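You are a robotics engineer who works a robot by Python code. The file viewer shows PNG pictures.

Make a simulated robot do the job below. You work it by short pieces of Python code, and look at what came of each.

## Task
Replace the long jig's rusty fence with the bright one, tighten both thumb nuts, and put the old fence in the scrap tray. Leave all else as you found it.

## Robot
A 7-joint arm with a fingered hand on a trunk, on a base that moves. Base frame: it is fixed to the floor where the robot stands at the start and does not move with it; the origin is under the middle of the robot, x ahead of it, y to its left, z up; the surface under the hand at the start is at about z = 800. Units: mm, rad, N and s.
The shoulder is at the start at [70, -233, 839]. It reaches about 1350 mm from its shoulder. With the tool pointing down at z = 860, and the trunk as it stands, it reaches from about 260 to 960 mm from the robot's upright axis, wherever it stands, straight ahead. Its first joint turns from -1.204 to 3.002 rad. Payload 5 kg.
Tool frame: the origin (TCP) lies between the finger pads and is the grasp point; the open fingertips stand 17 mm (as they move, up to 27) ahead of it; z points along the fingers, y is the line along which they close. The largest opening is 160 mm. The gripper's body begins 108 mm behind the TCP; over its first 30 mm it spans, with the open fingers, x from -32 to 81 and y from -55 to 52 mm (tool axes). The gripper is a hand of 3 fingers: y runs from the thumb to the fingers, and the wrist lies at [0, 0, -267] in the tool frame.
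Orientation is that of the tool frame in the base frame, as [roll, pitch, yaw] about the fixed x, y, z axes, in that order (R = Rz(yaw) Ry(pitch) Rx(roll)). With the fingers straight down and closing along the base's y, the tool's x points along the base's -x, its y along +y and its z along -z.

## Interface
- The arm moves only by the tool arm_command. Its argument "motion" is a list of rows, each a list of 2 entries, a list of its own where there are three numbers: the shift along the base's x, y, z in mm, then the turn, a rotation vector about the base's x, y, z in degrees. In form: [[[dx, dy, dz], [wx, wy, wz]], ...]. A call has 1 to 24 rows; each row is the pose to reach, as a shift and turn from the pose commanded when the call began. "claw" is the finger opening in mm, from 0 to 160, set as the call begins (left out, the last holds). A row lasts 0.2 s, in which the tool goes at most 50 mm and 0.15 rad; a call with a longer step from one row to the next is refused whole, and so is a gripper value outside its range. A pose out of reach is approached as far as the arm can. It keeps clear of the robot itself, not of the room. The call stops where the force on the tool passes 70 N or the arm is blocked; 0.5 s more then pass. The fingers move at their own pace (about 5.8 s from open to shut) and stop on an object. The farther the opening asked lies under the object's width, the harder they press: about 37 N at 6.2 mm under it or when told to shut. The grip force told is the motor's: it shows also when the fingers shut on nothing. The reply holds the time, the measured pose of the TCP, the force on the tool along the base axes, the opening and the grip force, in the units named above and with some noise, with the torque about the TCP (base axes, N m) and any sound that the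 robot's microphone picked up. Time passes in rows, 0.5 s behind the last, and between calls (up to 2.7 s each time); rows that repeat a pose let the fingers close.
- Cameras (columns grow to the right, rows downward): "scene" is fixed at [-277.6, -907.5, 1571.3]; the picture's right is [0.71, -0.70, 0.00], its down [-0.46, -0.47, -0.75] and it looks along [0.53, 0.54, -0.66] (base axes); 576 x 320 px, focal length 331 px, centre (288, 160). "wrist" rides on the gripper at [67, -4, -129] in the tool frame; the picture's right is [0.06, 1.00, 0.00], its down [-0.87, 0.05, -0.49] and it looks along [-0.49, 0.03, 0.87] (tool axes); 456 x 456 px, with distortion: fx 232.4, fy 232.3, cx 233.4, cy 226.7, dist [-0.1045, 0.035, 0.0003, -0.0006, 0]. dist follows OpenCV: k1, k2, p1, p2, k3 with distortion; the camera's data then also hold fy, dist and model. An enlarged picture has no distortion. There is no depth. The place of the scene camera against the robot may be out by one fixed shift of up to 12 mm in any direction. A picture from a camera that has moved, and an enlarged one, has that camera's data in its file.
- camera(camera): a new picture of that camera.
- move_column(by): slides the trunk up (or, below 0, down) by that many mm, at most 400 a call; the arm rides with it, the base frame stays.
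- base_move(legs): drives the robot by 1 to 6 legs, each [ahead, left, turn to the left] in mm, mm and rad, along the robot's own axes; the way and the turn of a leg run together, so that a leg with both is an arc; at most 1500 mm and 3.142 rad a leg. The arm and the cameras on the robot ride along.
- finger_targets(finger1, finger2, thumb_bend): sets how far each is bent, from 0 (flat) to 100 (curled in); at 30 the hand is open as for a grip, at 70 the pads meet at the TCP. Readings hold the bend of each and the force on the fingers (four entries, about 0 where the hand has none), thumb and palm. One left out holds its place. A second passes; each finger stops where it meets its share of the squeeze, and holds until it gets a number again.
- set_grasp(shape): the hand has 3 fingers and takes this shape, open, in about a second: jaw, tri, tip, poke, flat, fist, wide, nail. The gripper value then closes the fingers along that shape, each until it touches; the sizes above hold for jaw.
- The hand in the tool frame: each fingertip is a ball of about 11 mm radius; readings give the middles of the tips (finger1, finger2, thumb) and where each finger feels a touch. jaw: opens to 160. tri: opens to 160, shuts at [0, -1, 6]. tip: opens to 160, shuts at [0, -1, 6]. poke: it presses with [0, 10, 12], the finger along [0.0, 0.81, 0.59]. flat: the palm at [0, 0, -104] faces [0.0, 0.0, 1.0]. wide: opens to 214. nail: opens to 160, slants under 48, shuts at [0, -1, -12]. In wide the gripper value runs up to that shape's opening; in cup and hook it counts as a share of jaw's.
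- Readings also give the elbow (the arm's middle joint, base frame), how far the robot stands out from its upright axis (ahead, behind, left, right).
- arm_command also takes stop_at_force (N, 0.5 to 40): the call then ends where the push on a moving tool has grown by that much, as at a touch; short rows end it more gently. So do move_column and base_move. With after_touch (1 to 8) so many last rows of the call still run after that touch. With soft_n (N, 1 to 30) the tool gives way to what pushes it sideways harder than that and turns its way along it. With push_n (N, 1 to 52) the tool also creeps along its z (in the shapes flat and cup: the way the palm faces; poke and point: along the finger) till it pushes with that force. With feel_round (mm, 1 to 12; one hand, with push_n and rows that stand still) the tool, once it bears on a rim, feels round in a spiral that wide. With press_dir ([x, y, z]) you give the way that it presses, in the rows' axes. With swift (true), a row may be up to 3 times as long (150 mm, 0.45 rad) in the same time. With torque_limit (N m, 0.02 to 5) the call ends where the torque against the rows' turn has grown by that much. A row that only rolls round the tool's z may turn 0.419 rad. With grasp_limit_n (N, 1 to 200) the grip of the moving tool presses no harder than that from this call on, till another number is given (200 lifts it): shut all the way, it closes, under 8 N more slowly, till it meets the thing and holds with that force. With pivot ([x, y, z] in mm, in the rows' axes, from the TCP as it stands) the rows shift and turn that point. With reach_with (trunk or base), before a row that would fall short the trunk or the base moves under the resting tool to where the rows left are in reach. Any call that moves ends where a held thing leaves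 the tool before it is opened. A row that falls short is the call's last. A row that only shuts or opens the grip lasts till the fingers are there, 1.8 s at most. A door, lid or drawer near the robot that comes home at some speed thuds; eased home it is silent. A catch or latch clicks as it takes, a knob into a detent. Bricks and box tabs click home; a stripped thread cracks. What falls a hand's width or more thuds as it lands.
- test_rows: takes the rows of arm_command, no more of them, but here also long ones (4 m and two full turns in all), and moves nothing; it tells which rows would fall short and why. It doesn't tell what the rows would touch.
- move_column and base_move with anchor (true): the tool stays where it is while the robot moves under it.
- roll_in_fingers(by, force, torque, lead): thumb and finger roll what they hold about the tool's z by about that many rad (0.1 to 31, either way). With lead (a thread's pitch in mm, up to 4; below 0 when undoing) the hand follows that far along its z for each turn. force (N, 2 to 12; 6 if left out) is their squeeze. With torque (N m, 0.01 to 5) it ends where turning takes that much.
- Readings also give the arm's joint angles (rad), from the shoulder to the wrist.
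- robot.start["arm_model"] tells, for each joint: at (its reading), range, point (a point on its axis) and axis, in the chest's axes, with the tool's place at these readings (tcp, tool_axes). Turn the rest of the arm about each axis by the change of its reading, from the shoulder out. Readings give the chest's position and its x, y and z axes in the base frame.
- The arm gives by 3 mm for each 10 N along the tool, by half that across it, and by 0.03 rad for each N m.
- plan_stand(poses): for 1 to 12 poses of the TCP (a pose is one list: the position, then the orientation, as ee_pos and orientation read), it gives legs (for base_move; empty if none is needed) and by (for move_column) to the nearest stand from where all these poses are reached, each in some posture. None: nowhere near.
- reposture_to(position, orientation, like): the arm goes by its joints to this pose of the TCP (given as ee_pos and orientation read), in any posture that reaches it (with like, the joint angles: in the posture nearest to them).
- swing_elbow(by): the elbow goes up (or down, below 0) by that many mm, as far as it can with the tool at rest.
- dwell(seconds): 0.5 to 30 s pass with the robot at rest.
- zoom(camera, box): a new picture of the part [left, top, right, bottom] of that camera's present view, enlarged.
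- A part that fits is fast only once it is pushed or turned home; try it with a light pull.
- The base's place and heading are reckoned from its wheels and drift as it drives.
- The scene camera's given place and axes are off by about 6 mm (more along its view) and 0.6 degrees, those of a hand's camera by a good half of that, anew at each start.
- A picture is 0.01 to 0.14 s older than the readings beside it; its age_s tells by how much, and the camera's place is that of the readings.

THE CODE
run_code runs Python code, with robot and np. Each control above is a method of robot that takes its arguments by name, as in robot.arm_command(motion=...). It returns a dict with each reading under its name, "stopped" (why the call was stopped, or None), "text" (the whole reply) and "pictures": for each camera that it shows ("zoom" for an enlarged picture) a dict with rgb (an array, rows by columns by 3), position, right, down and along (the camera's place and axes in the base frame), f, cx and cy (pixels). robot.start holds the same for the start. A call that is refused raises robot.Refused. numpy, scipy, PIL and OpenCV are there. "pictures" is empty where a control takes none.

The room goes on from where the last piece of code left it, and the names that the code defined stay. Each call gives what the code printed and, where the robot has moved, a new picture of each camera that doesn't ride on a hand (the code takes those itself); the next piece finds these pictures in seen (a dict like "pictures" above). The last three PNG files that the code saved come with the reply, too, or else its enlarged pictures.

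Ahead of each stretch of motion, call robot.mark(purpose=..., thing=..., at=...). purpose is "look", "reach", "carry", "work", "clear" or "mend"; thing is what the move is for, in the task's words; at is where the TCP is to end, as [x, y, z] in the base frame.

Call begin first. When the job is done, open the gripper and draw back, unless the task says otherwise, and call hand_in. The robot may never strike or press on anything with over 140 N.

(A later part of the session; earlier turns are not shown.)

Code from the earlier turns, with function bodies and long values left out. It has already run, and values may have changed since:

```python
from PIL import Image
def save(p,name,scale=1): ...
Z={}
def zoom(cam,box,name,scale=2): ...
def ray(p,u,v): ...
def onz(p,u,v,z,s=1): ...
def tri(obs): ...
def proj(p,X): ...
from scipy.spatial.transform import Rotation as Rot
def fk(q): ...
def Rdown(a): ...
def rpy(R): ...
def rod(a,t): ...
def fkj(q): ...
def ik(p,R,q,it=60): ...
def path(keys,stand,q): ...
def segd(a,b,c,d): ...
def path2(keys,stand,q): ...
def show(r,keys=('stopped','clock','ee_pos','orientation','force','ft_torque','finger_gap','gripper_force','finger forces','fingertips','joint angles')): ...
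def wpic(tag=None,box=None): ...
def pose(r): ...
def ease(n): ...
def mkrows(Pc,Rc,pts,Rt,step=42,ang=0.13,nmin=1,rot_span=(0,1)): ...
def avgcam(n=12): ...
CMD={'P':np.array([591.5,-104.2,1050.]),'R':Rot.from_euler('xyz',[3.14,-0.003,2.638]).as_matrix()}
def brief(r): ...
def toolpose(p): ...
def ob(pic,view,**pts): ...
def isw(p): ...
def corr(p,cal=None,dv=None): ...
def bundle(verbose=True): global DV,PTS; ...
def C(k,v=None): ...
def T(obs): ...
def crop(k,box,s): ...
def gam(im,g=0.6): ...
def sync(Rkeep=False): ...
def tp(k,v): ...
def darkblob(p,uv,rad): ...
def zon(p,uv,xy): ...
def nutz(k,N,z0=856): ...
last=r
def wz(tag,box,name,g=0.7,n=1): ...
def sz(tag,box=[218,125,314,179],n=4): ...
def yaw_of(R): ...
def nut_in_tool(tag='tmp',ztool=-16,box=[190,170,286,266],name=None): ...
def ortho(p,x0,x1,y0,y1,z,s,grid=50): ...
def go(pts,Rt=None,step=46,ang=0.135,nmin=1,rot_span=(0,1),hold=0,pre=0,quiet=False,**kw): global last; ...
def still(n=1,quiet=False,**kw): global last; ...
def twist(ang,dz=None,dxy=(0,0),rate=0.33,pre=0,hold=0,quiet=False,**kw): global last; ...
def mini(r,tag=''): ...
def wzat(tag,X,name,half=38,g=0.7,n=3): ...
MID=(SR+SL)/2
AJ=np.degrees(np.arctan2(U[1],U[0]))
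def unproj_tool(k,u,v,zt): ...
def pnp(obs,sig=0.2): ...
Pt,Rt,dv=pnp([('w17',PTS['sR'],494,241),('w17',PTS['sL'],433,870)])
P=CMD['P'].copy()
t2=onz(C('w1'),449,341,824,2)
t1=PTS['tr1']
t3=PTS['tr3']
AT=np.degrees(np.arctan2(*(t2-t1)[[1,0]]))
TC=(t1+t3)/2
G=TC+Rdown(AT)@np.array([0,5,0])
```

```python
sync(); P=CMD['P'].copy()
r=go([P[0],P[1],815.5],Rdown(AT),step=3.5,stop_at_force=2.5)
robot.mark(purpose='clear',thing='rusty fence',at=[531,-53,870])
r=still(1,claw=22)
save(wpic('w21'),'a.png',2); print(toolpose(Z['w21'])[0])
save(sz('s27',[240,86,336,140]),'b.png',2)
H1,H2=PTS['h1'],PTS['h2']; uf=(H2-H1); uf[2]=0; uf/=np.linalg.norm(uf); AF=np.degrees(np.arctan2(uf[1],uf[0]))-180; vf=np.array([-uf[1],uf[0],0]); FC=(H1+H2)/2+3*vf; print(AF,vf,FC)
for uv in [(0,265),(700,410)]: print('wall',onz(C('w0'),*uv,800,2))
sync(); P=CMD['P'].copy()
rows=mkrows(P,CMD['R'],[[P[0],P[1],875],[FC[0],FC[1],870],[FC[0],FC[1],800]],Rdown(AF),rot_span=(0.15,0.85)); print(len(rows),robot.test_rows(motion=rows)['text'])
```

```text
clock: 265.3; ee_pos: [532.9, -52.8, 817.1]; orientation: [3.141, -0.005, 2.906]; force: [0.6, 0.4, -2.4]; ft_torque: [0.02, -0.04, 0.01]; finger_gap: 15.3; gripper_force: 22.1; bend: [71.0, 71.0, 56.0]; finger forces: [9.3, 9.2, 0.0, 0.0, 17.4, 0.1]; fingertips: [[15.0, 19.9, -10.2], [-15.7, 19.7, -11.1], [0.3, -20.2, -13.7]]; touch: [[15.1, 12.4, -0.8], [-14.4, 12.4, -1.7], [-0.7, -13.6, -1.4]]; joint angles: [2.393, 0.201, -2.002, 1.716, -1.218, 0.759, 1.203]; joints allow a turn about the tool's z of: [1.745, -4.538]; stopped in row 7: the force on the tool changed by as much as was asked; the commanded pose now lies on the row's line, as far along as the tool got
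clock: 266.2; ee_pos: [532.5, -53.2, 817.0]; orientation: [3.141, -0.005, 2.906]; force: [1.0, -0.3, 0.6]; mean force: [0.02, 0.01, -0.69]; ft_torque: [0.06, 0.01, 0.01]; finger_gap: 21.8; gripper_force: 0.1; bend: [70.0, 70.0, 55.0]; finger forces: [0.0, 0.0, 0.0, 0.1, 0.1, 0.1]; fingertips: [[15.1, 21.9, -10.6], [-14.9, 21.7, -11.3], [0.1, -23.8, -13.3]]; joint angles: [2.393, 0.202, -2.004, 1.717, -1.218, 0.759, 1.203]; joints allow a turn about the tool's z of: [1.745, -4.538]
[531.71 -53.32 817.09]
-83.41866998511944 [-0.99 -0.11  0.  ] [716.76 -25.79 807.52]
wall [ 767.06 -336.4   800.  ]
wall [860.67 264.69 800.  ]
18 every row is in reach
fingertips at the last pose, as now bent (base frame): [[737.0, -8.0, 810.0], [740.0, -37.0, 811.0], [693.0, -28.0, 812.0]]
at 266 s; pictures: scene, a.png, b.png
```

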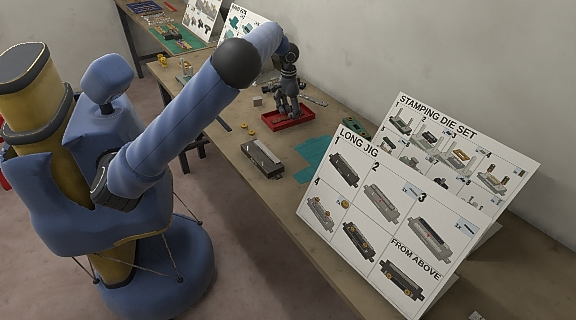

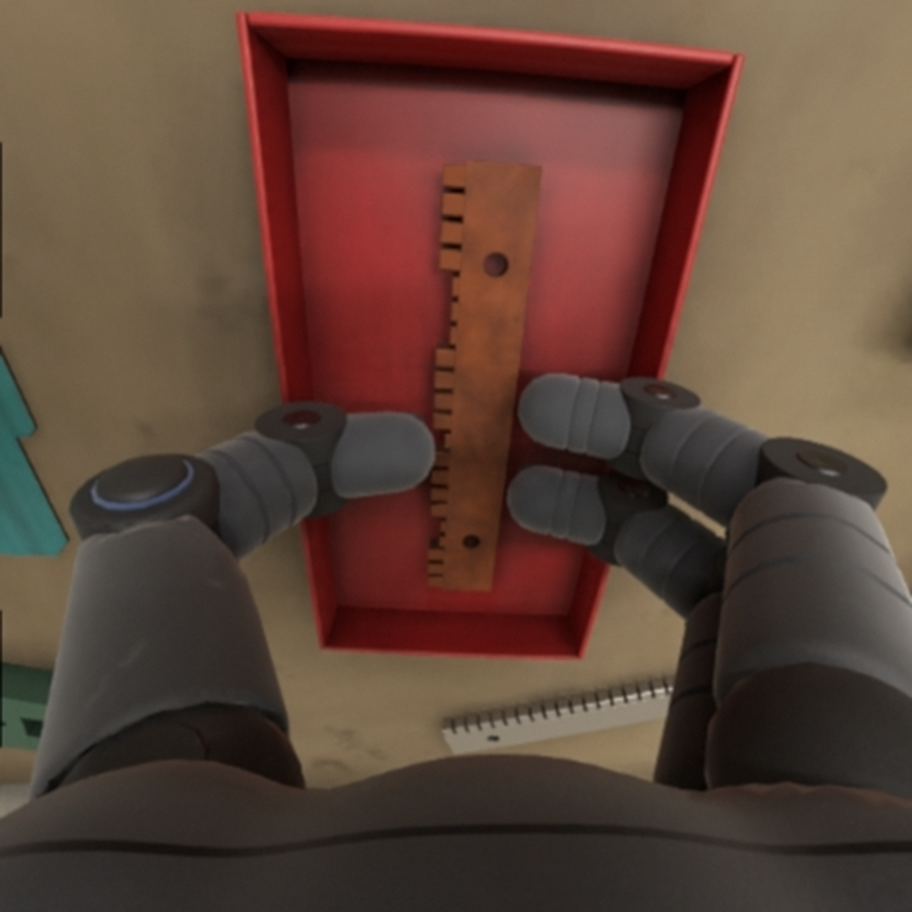

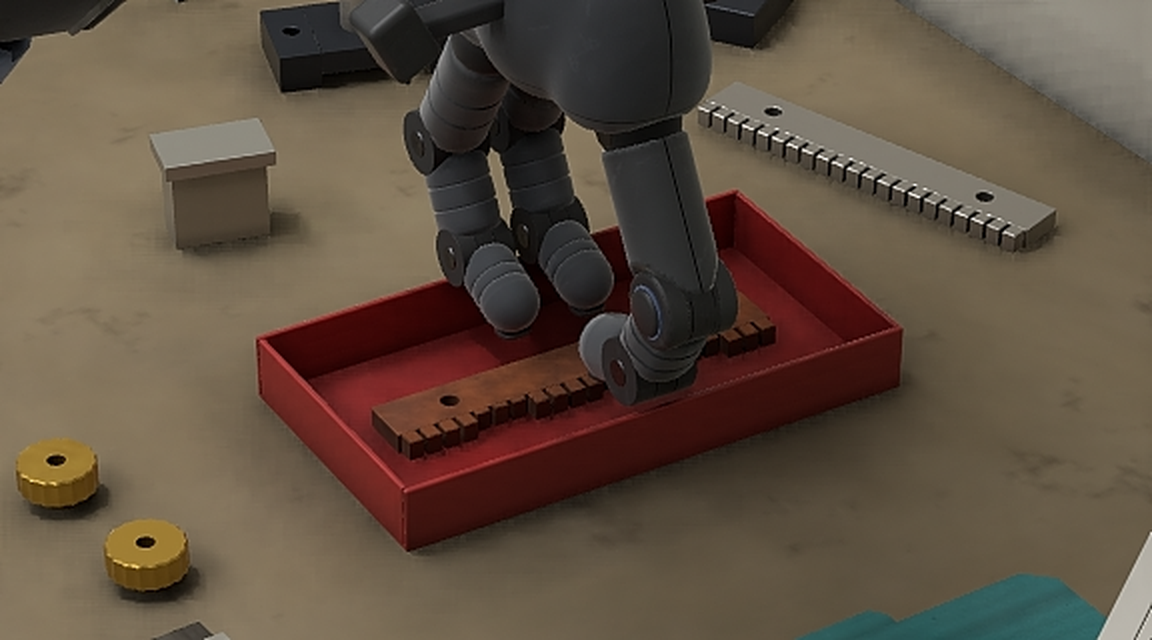

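```python
robot.mark(purpose='reach',thing='bright fence',at=[717,-26,800])
r=go([[P[0],P[1],868],[FC[0]-4,FC[1],868],[FC[0]-1,FC[1],820]],Rdown(AF),step=36,rot_span=(0.15,0.85),claw=30)
save(wpic('w22'),'a.png',2); print(toolpose(Z['w22'])[0])
wz('w22z',[150,85,330,300],'c.png')
save(sz('s28',[264,70,360,124]),'b.png',2)
```

```text
clock: 270.0; ee_pos: [715.3, -24.3, 819.6]; orientation: [-3.139, 0.004, 1.685]; force: [-0.8, 0.7, -0.1]; ft_torque: [0.0, 0.02, -0.02]; finger_gap: 28.1; gripper_force: 0.0; bend: [67.0, 67.0, 52.0]; finger forces: [0.0, 0.0, 0.0, 0.0, 0.0, 0.0]; fingertips: [[15.0, 25.7, -12.0], [-15.4, 26.2, -10.9], [0.6, -27.0, -12.3]]; joint angles: [2.3, -0.147, -2.19, 1.127, -1.26, 0.944, 2.142]; joints allow a turn about the tool's z of: [0.873, -5.585]
[715.08 -23.66 819.72]
at 270 s; pictures: scene, a.png, c.png, b.png
```

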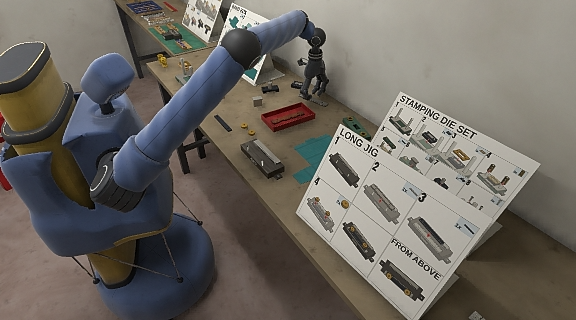

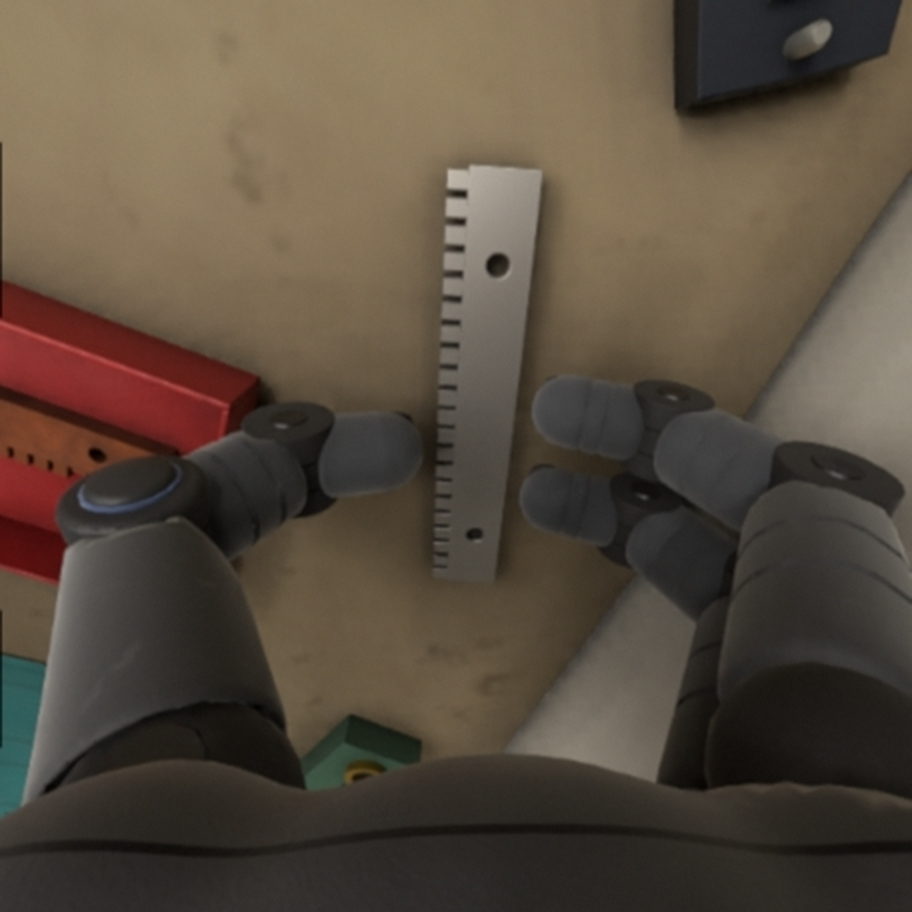

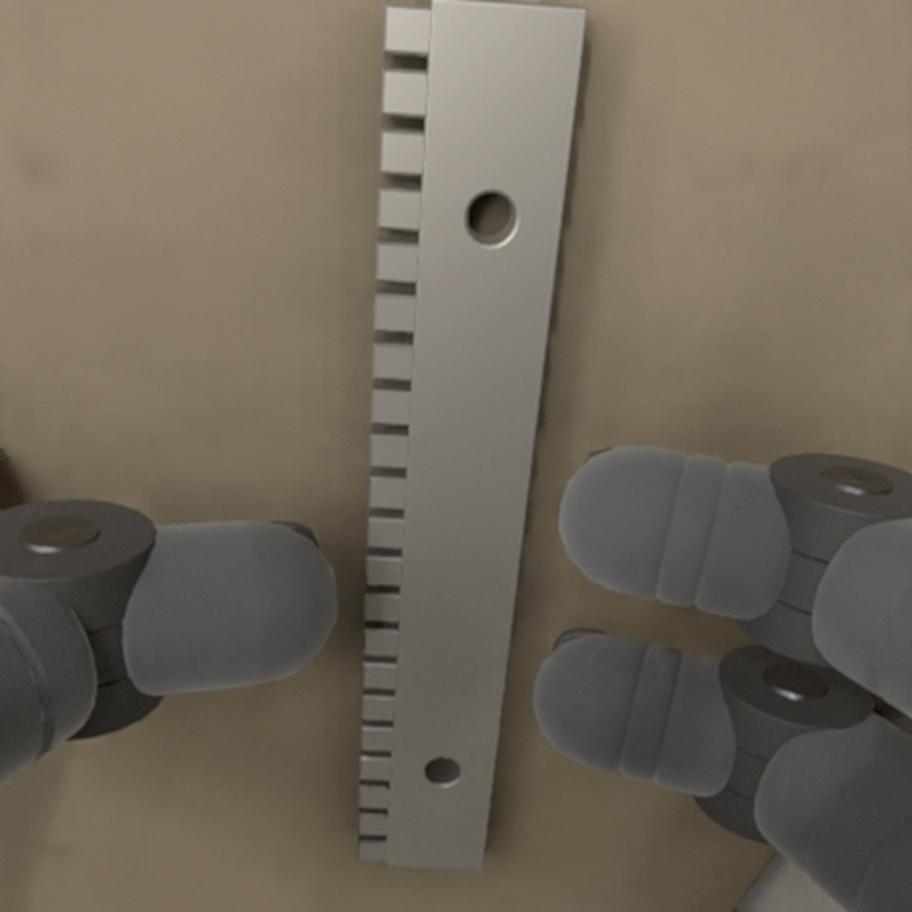

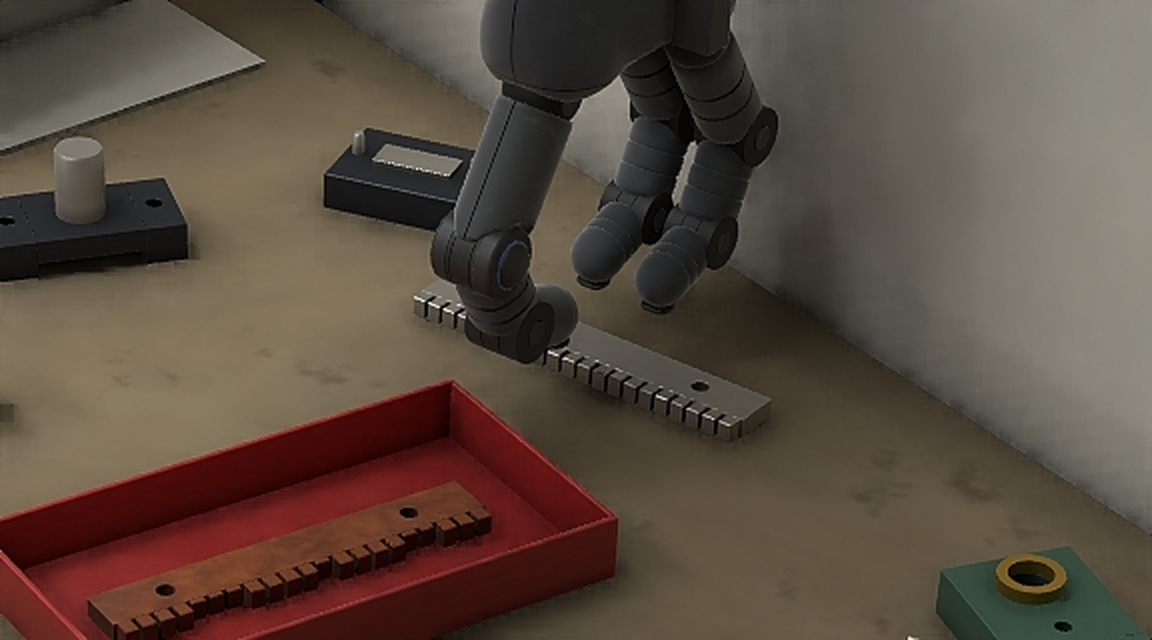

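```python
from scipy.optimize import brentq
def holes_level(k,a,b,L=100.2):
    p=C(k); z=brentq(lambda z: np.linalg.norm(onz(p,*a,z,2)-onz(p,*b,z,2))-L,p['position'][2]-250,p['position'][2]-80)
    A,B=onz(p,*a,z,2),onz(p,*b,z,2); Pt,Rt=toolpose(Z[k]); print('holes',A,B,'tool',Rt.T@(A-Pt),Rt.T@(B-Pt)); return A,B
A,B=holes_level('w22z',(492,219),(442,772))
Pt,Rt=toolpose(Z['w22z']); CMD['P']=Pt.copy(); CMD['R']=Rt.copy()
uf=(A-B)/np.linalg.norm(A-B); AF=np.degrees(np.arctan2(uf[1],uf[0]))-180; vf=np.array([-uf[1],uf[0],0]); G=(A+B)/2+2.2*vf; print(AF,G)
r=go([G[0],G[1],G[2]-4.8],Rdown(AF),step=4,stop_at_force=4)
wz('w23',[150,85,330,300],'a.png'); print(toolpose(Z['w23'])[0])
save(sz('s29',[264,70,360,124]),'b.png',2)
```

```text
holes [713.63  25.7  807.13] [724.88 -73.86 807.13] tool [49.31  4.09 12.26] [-50.9    4.17  12.91]
-83.55390125321787 [717.07 -24.33 807.13]
clock: 271.7; ee_pos: [718.1, -25.0, 802.0]; orientation: [3.136, -0.001, 1.686]; force: [-0.6, -0.2, -1.5]; ft_torque: [0.0, -0.02, 0.02]; finger_gap: 28.1; gripper_force: 0.0; bend: [67.0, 67.0, 52.0]; finger forces: [0.0, 0.1, 0.0, 0.1, 0.1, 0.0]; fingertips: [[15.0, 25.7, -12.0], [-15.4, 26.2, -10.9], [0.6, -27.0, -12.3]]; joint angles: [2.274, -0.131, -2.171, 1.143, -1.244, 0.906, 2.162]; joints allow a turn about the tool's z of: [0.873, -5.585]
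[719.35 -25.51 801.88]
at 272 s; pictures: scene, a.png, b.png
```

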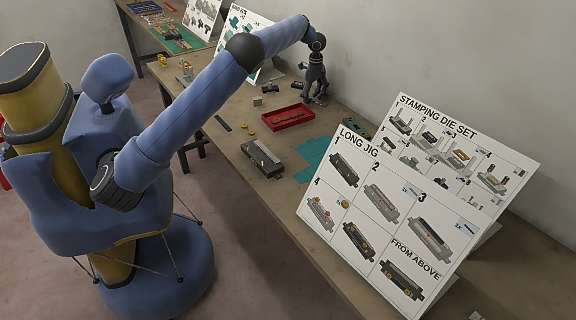

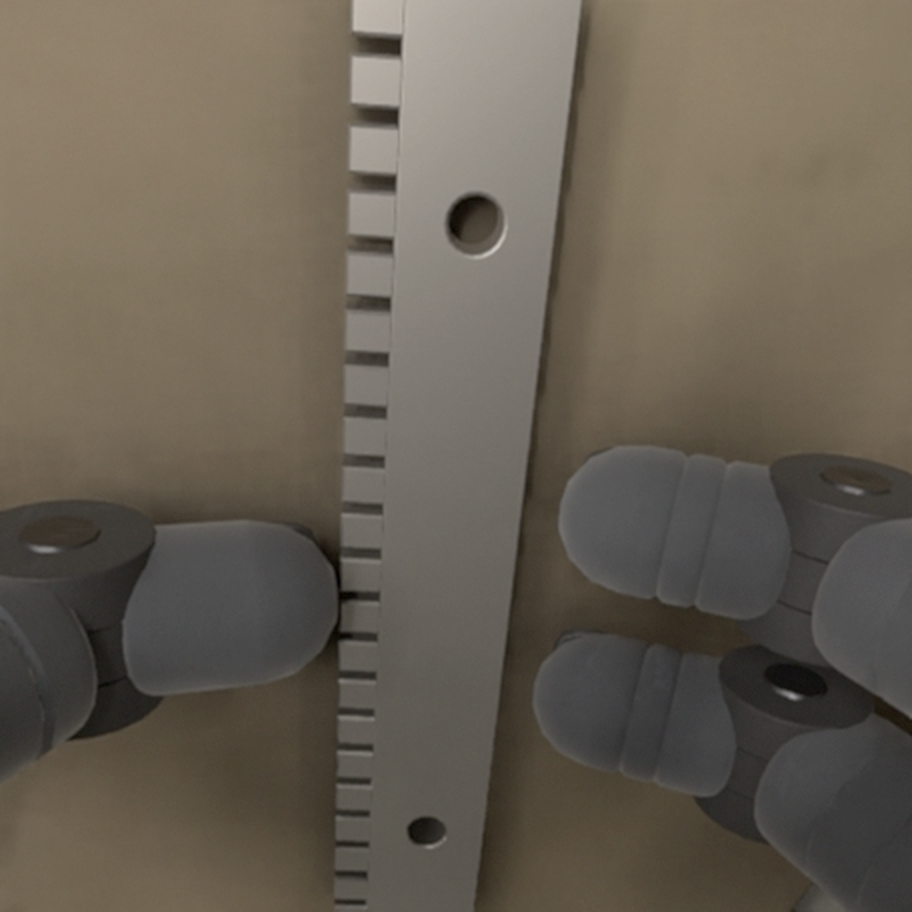

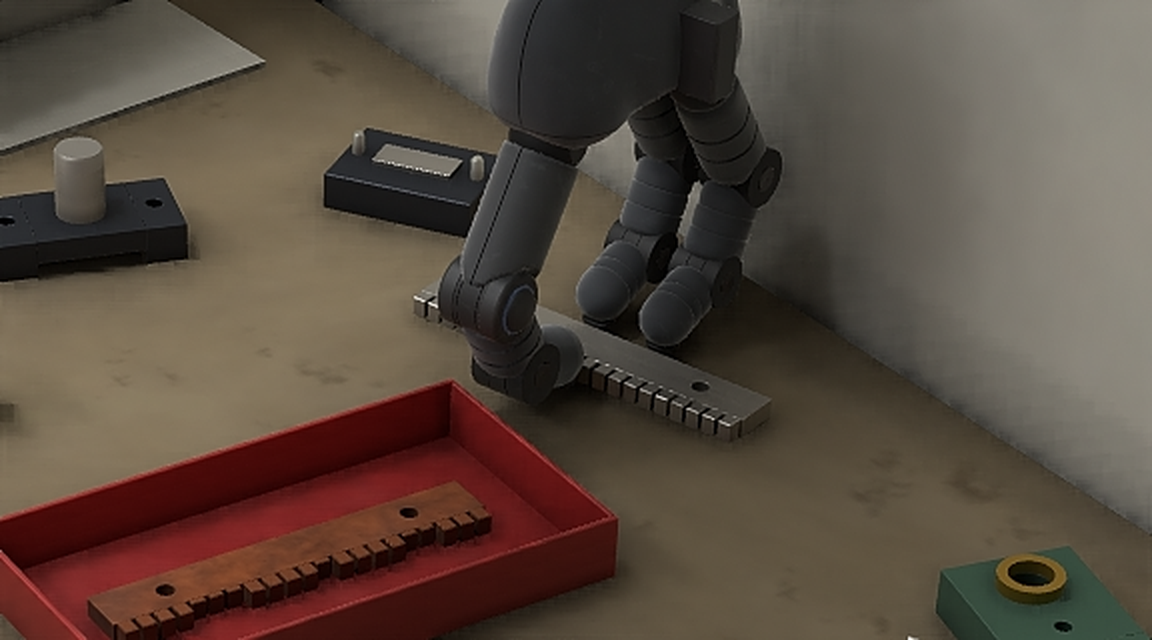

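```python
holes_level('w23',(476,225),(427,831))
r=still(4,claw=0,grasp_limit_n=22)
wz('w24',[150,85,330,300],'c.png')
robot.mark(purpose='carry',thing='bright fence',at=[253,-178,830])
r=go(CMD['P']+[0,0,16],step=6,nmin=3,pre=0 if r['gripper_force']>18 else 2)
wz('w25',[150,85,330,300],'a.png'); print(toolpose(Z['w25'])[0])
save(sz('s30',[264,70,360,124]),'b.png',2)
```

```text
holes [714.52  24.8  806.74] [726.04 -74.74 806.74] tool [50.54  0.87 -4.77] [-49.67   1.12  -4.96]
clock: 273.1; ee_pos: [717.9, -25.8, 803.4]; orientation: [3.136, -0.001, 1.686]; force: [-0.9, 0.0, 3.0]; mean force: [-0.42, -0.05, 0.94]; ft_torque: [-0.01, 0.02, 0.01]; finger_gap: 19.1; gripper_force: 5.0; bend: [71.0, 71.0, 55.0]; finger forces: [2.0, 1.2, 0.1, 0.1, 4.2, 0.1]; fingertips: [[15.4, 19.2, -11.5], [-15.1, 19.1, -11.8], [0.3, -23.1, -13.7]]; touch: [[14.4, 12.2, -4.5], [-16.6, 12.6, -4.9], [0.8, -13.9, -3.8]]; joint angles: [2.274, -0.131, -2.171, 1.143, -1.246, 0.908, 2.162]; joints allow a turn about the tool's z of: [0.873, -5.585]
clock: 274.6; ee_pos: [717.7, -26.2, 817.6]; orientation: [3.136, -0.001, 1.686]; force: [0.1, -0.8, 1.1]; ft_torque: [0.01, 0.0, 0.01]; finger_gap: 8.8; gripper_force: 0.1; bend: [73.0, 73.0, 59.0]; finger forces: [0.1, 0.0, 0.0, 0.0, 0.1, 0.1]; fingertips: [[15.3, 12.5, -11.3], [-14.2, 13.7, -11.8], [-0.2, -16.5, -13.6]]; joint angles: [2.29, -0.14, -2.18, 1.124, -1.262, 0.932, 2.14]; joints allow a turn about the tool's z of: [0.873, -5.585]; stopped in row 6: the held thing left the tool; the commanded pose is now the measured one
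[718.54 -26.48 818.33]
at 275 s; pictures: scene, c.png, a.png, b.png
```

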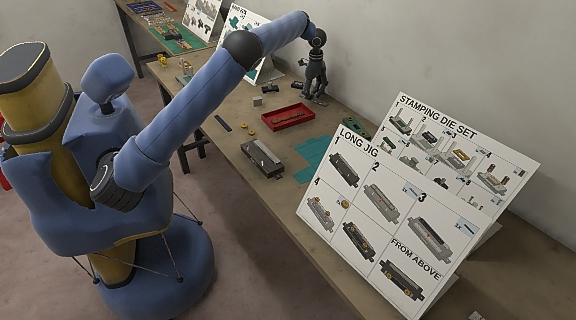

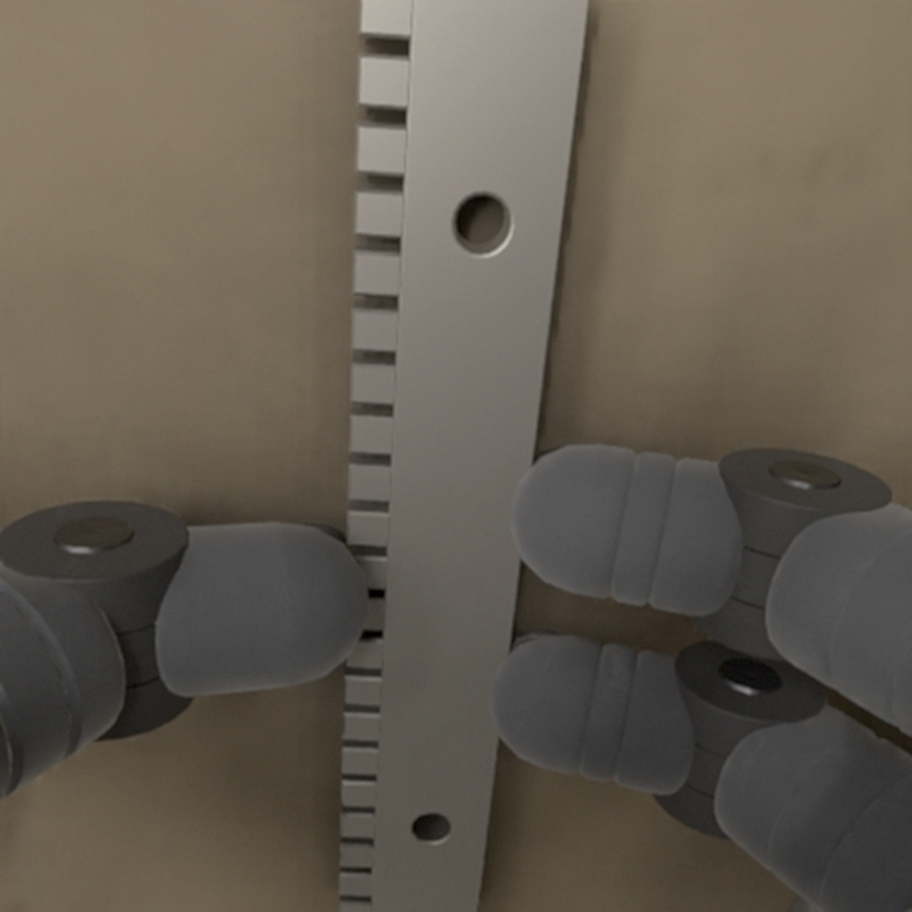

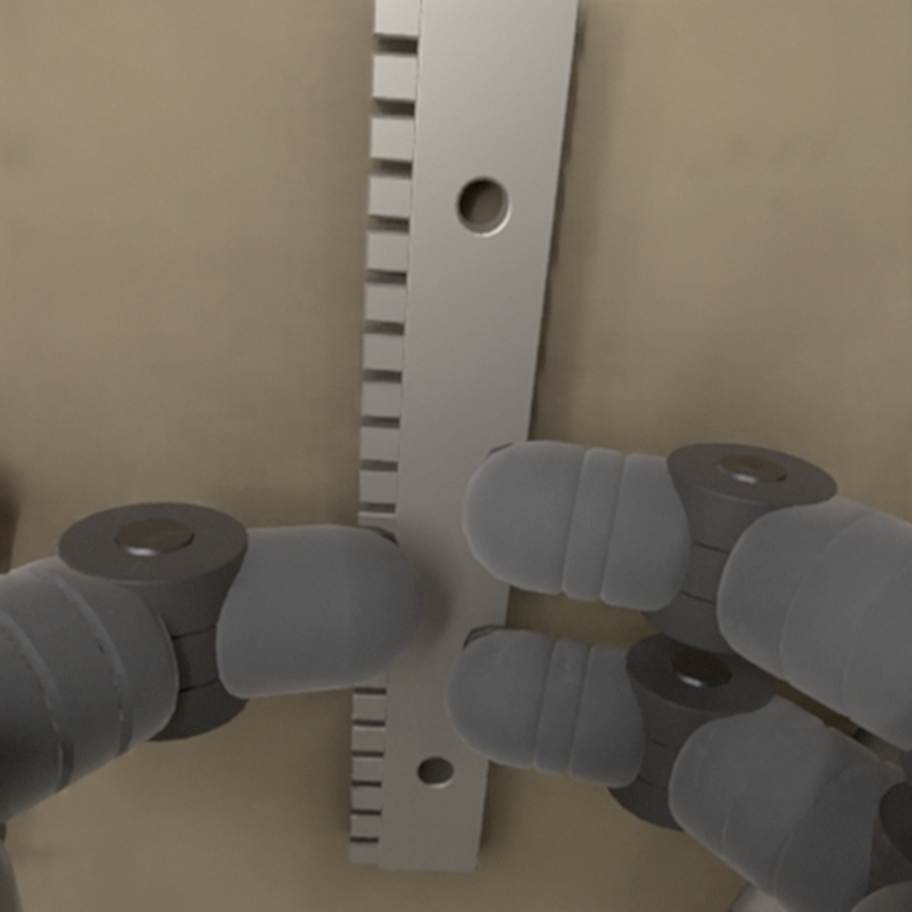

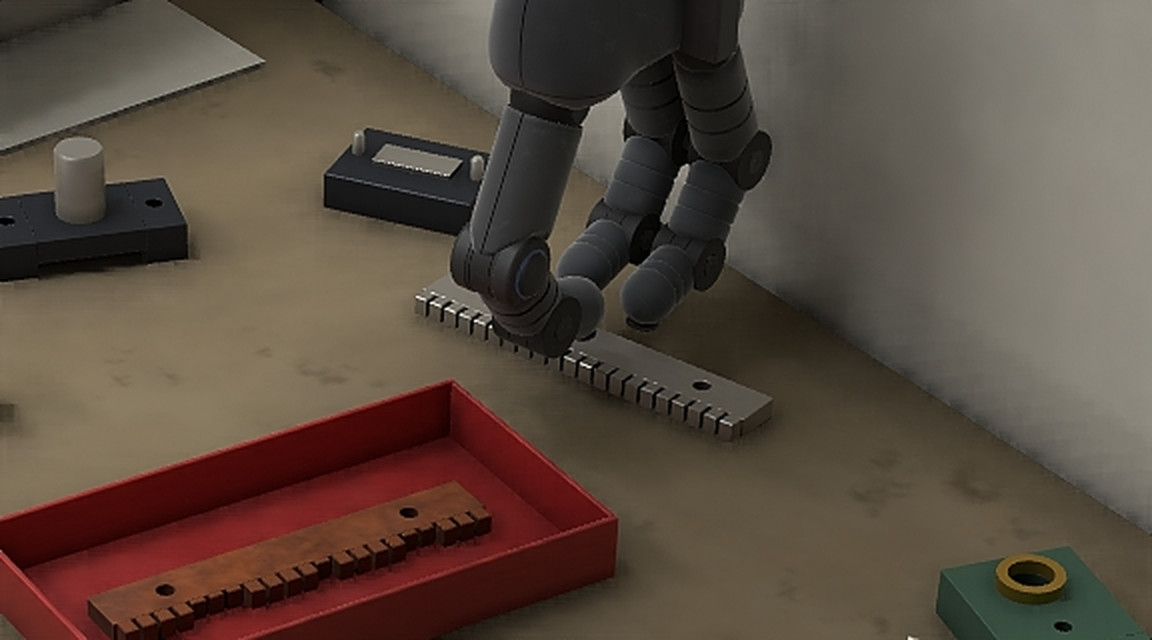

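```python
A,B=holes_level('w25',(484,206),(435,772))
Pt,Rt=toolpose(Z['w25']); CMD['P']=Pt.copy(); CMD['R']=Rt.copy()
uf=(A-B)/np.linalg.norm(A-B); AF=np.degrees(np.arctan2(uf[1],uf[0]))-180; vf=np.array([-uf[1],uf[0],0]); G=(A+B)/2+2.6*vf; print(AF,G)
robot.mark(purpose='mend',thing='bright fence',at=[float(G[0]),float(G[1]),803])
r=go([G[0],G[1],G[2]+3],Rdown(AF),step=2.5,nmin=4,claw=29,quiet=True); mini(r)
r=go([G[0],G[1],G[2]-4.5],Rdown(AF),step=3,stop_at_force=4,quiet=True); mini(r)
if not r['stopped']: r=still(9,claw=0,grasp_limit_n=24)
wz('w26',[150,85,330,300],'a.png'); print(toolpose(Z['w26'])[0])
save(sz('s31',[264,70,360,124]),'b.png',2)
```

```text
holes [715.52  24.6  807.64] [726.74 -74.97 807.64] tool [51.09  2.71 10.76] [-49.12   2.66  10.64]
-83.56956252256997 [718.55 -25.47 807.64]
 275.9 [718.5, -25.4, 811.0] [3.138, -0.001, 1.686] F [-0.6, 0.2, -0.6] T [0.05, 0.04, 0.02] gap 27.9 g 0.1 j -1.258 2.147 None []
 277.0 [718.0, -26.1, 802.2] [3.136, -0.001, 1.686] F [0.0, -0.1, 0.2] T [0.01, 0.0, 0.01] gap 27.9 g 0.0 j -1.255 2.157 None []
clock: 279.5; ee_pos: [716.2, -25.1, 803.2]; orientation: [3.136, -0.001, 1.686]; force: [-0.1, 0.0, 2.1]; mean force: [-0.05, 0.08, 1.77]; ft_torque: [0.02, 0.02, -0.02]; finger_gap: 17.4; gripper_force: 17.5; bend: [71.0, 71.0, 56.0]; finger forces: [7.2, 7.1, 0.0, 0.0, 14.1, 0.1]; fingertips: [[15.3, 18.7, -12.3], [-14.8, 19.6, -12.2], [-0.3, -22.1, -12.2]]; touch: [[13.9, 11.9, -2.8], [-16.3, 11.5, -3.6], [0.5, -14.6, -1.9]]; joint angles: [2.272, -0.131, -2.166, 1.14, -1.255, 0.904, 2.155]; joints allow a turn about the tool's z of: [0.873, -5.585]
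[718.12 -24.58 804.19]
at 280 s; pictures: scene, a.png, b.png
```

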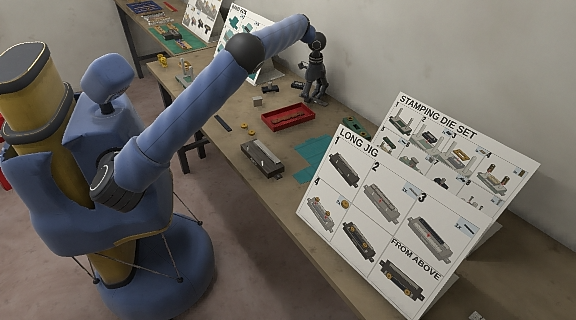

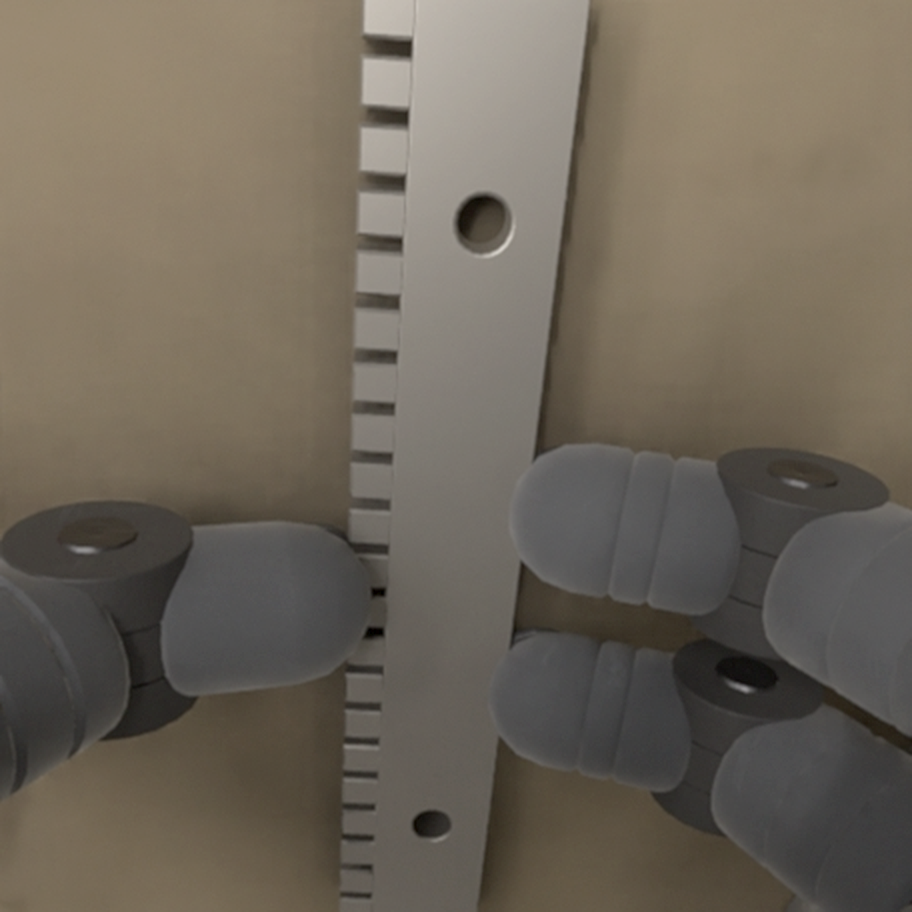

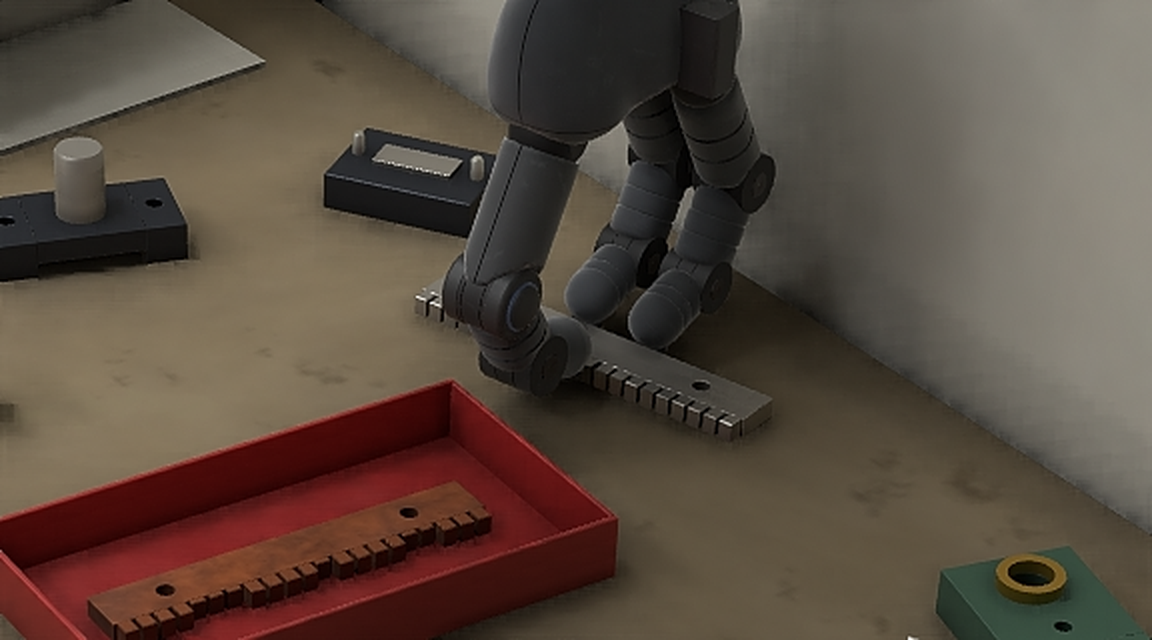

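```python
robot.mark(purpose='carry',thing='bright fence',at=[253,-178,830])
r=go(CMD['P']+[0,0,11],step=2.5,pre=1)
wz('w27',[150,85,330,300],'a.png'); print(toolpose(Z['w27'])[0])
save(sz('s32',[264,70,360,124]),'b.png',2)
```

```text
clock: 281.2; ee_pos: [716.1, -24.5, 814.0]; orientation: [3.136, -0.001, 1.686]; force: [0.2, 1.7, -2.1]; ft_torque: [-0.01, -0.03, 0.03]; finger_gap: 16.2; gripper_force: 23.6; bend: [71.0, 71.0, 56.0]; finger forces: [9.7, 9.7, 0.0, 0.0, 19.4, 0.1]; fingertips: [[15.3, 18.7, -12.3], [-14.8, 19.6, -12.2], [-0.1, -21.8, -12.8]]; touch: [[15.5, 12.3, -1.8], [-16.4, 13.0, -1.8], [1.3, -14.1, -1.2]]; joint angles: [2.283, -0.134, -2.169, 1.129, -1.265, 0.918, 2.142]; joints allow a turn about the tool's z of: [0.873, -5.585]
[717.33 -25.27 813.18]
at 281 s; pictures: scene, a.png, b.png
```

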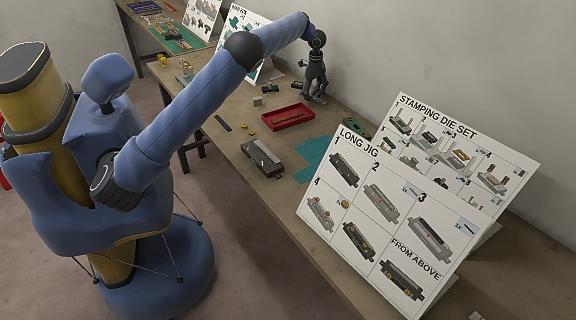

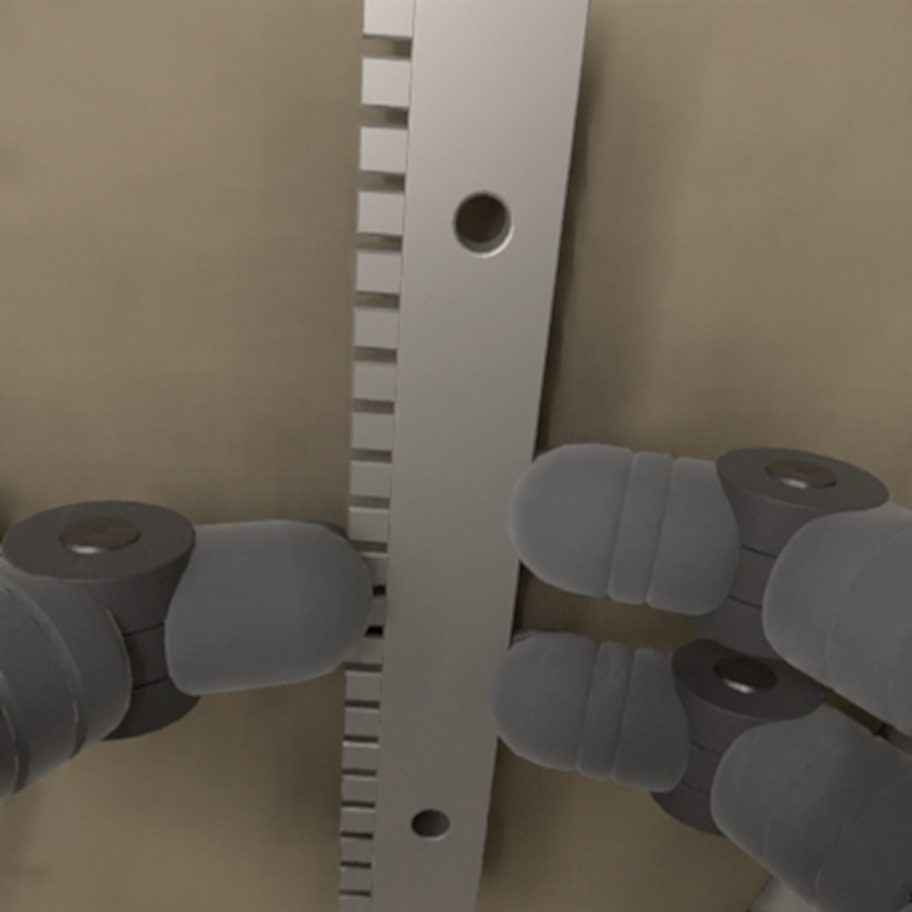

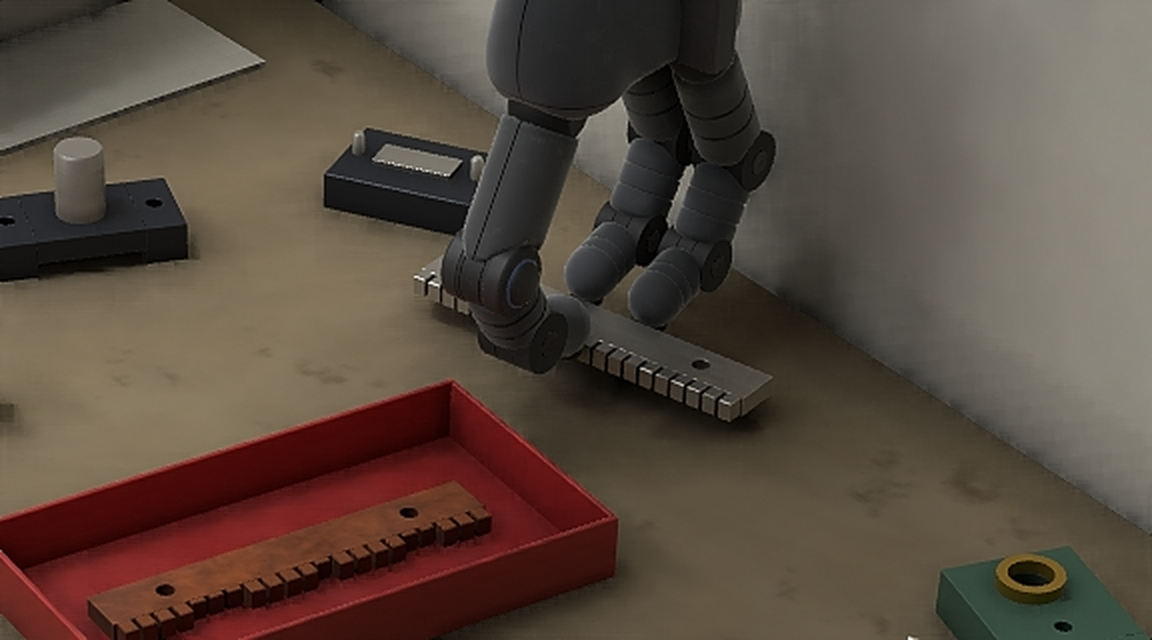

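```python
Pt,Rt=toolpose(Z['w27'])
wzat('w27R',Pt+Rt@np.array([60,0,-3]),'a.png',g=0.8); wzat('w27L',Pt+Rt@np.array([-55,0,-3]),'c.png',g=0.8)
im=Image.new('RGB',(1400,700))
for i,k in enumerate(['s31','s32']): im.paste(gam(crop(k,(330,160,400,230),10),0.7),(700*i,0))
im.save('b.png')
```

```text
at 281 s; pictures: a.png, c.png, b.png
```

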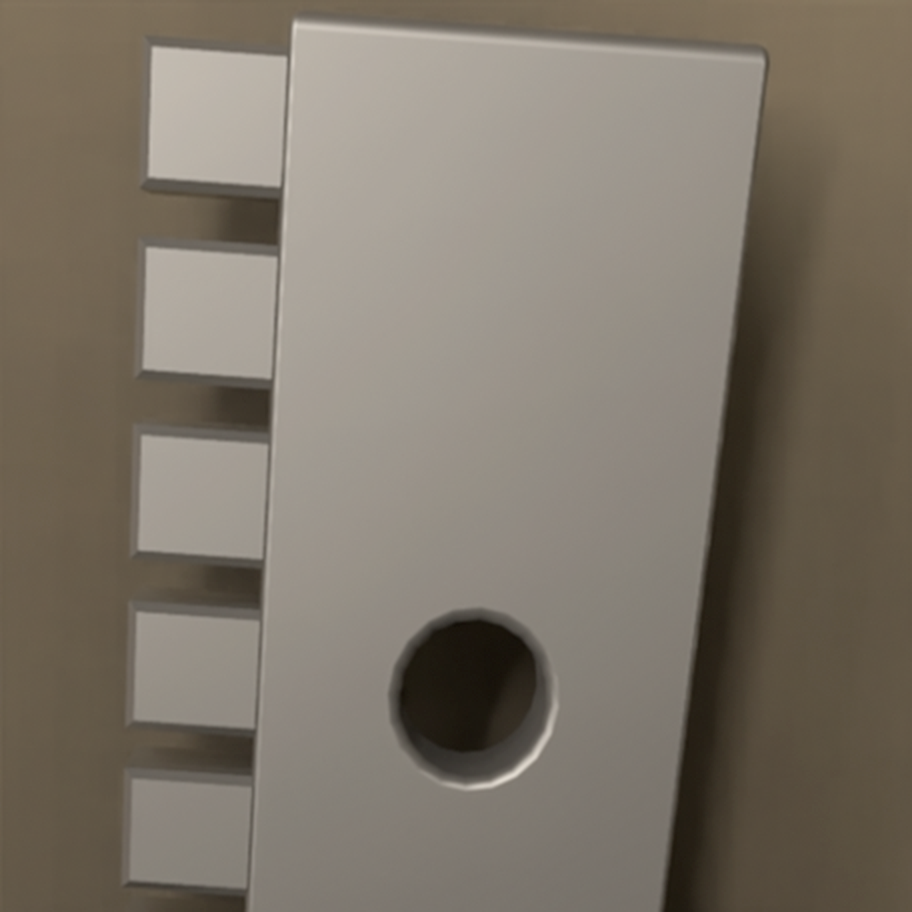

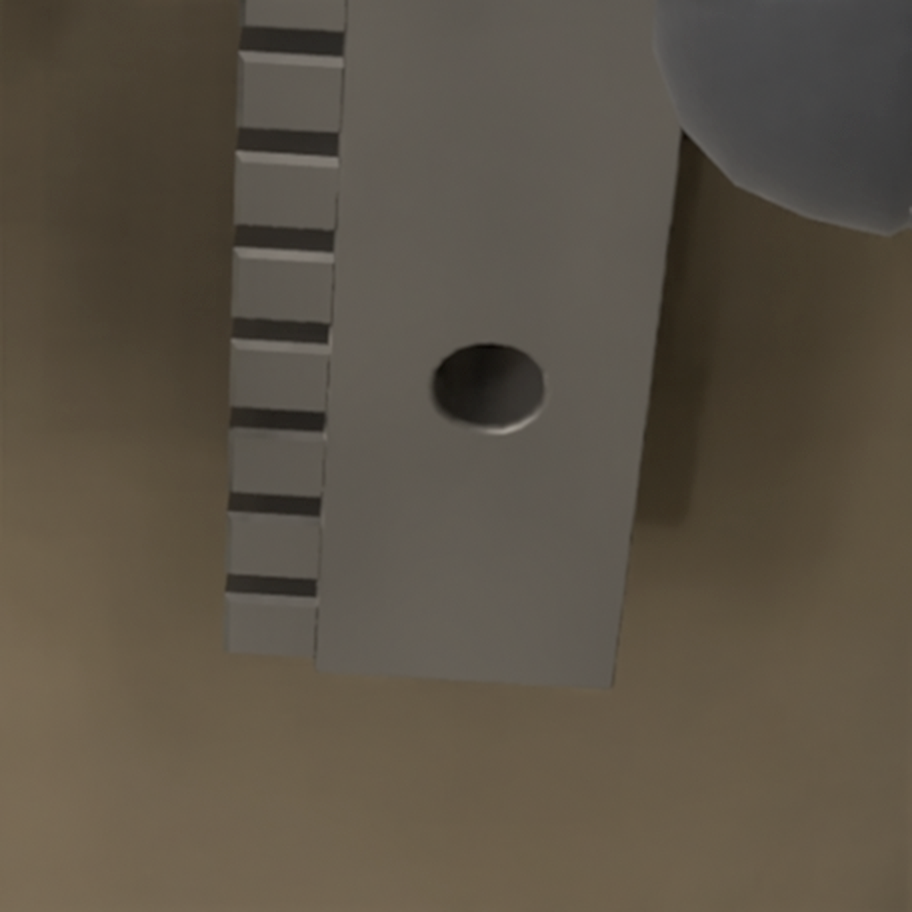

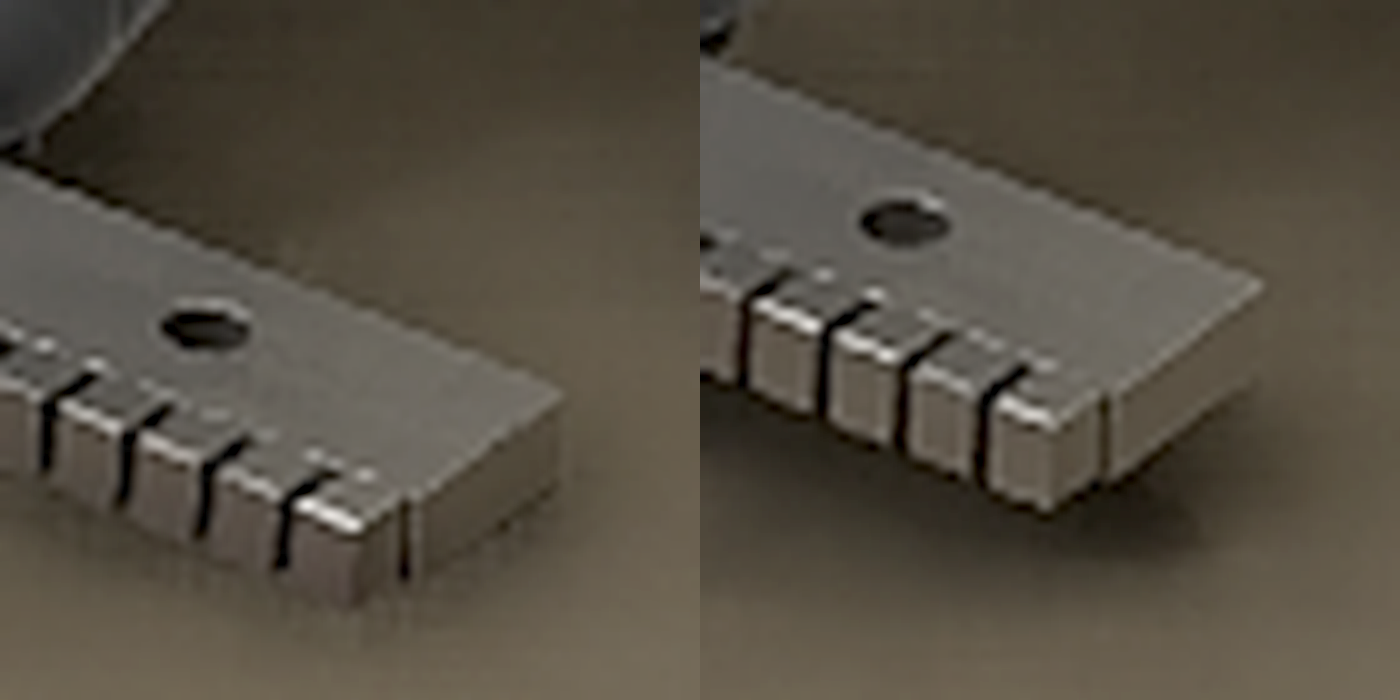

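```python
holes_level('w27',(483,224),(430,824))
def trap(n,k):
    v=np.minimum(1,np.minimum(np.arange(1,n+1),np.arange(n,0,-1))/(k+1)); return np.cumsum(v)/v.sum()
def sweep(pts,a1,n=24,k=4,**kw):
    global last
    rows=mkrows(CMD['P'],CMD['R'],pts,CMD['R'],step=49,nmin=n); assert len(rows)==n
    a0=yaw_of(CMD['R']); tilt=Rot.from_matrix(Rdown(a0)@CMD['R'].T).as_rotvec()
    for row,s in zip(rows,trap(n,k)):
        row[1]=np.degrees((Rot.from_rotvec([0,0,np.radians(a1-a0)*s])*Rot.from_rotvec(tilt*s)).as_rotvec()).tolist()
    t=robot.test_rows(motion=rows)['text']; assert t.startswith('every'),t
    r=robot.arm_command(motion=rows,**kw); last=r; brief(r)
    CMD['R']=Rdown(a1); CMD['P']=np.array(pts[-1],float); return r
sync(); P=CMD['P'].copy(); G=MID-Rdown(AJ)@np.array([0.7,1.7,0]); print(yaw_of(CMD['R']))
r=sweep([[P[0]-3,P[1],878],[G[0],G[1],878],[G[0],G[1],855]],AJ)
wz('w28',[150,85,330,300],'a.png'); print(toolpose(Z['w28'])[0])
save(sz('s33'),'b.png',2)
Pt,Rt=toolpose(Z['w28']); wzat('w28R',Pt+Rt@np.array([55,0,-3]),'c.png',g=0.7);
```

```text
holes [713.5   25.05 816.04] [724.58 -74.53 816.04] tool [50.44  1.87 -2.67] [-49.76   1.67  -3.03]
-83.46434892235507
clock: 286.3; ee_pos: [251.3, -176.8, 854.8]; orientation: [-3.141, 0.006, -1.738]; force: [-0.3, 0.5, -1.9]; ft_torque: [0.02, -0.01, 0.01]; finger_gap: 15.2; gripper_force: 24.0; bend: [71.0, 71.0, 56.0]; finger forces: [9.8, 9.8, 0.0, 0.1, 19.2, 0.0]; fingertips: [[14.8, 18.7, -10.6], [-15.2, 18.9, -11.2], [0.3, -21.3, -13.2]]; touch: [[15.1, 12.2, -1.7], [-15.1, 12.5, -2.1], [0.4, -14.3, -1.0]]; joint angles: [2.738, 0.67, -2.115, 2.248, -1.22, 0.834, -0.435]; joints allow a turn about the tool's z of: [3.316, -2.618]
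[ 252.65 -177.85  855.06]
at 286 s; pictures: scene, a.png, b.png, c.png
```

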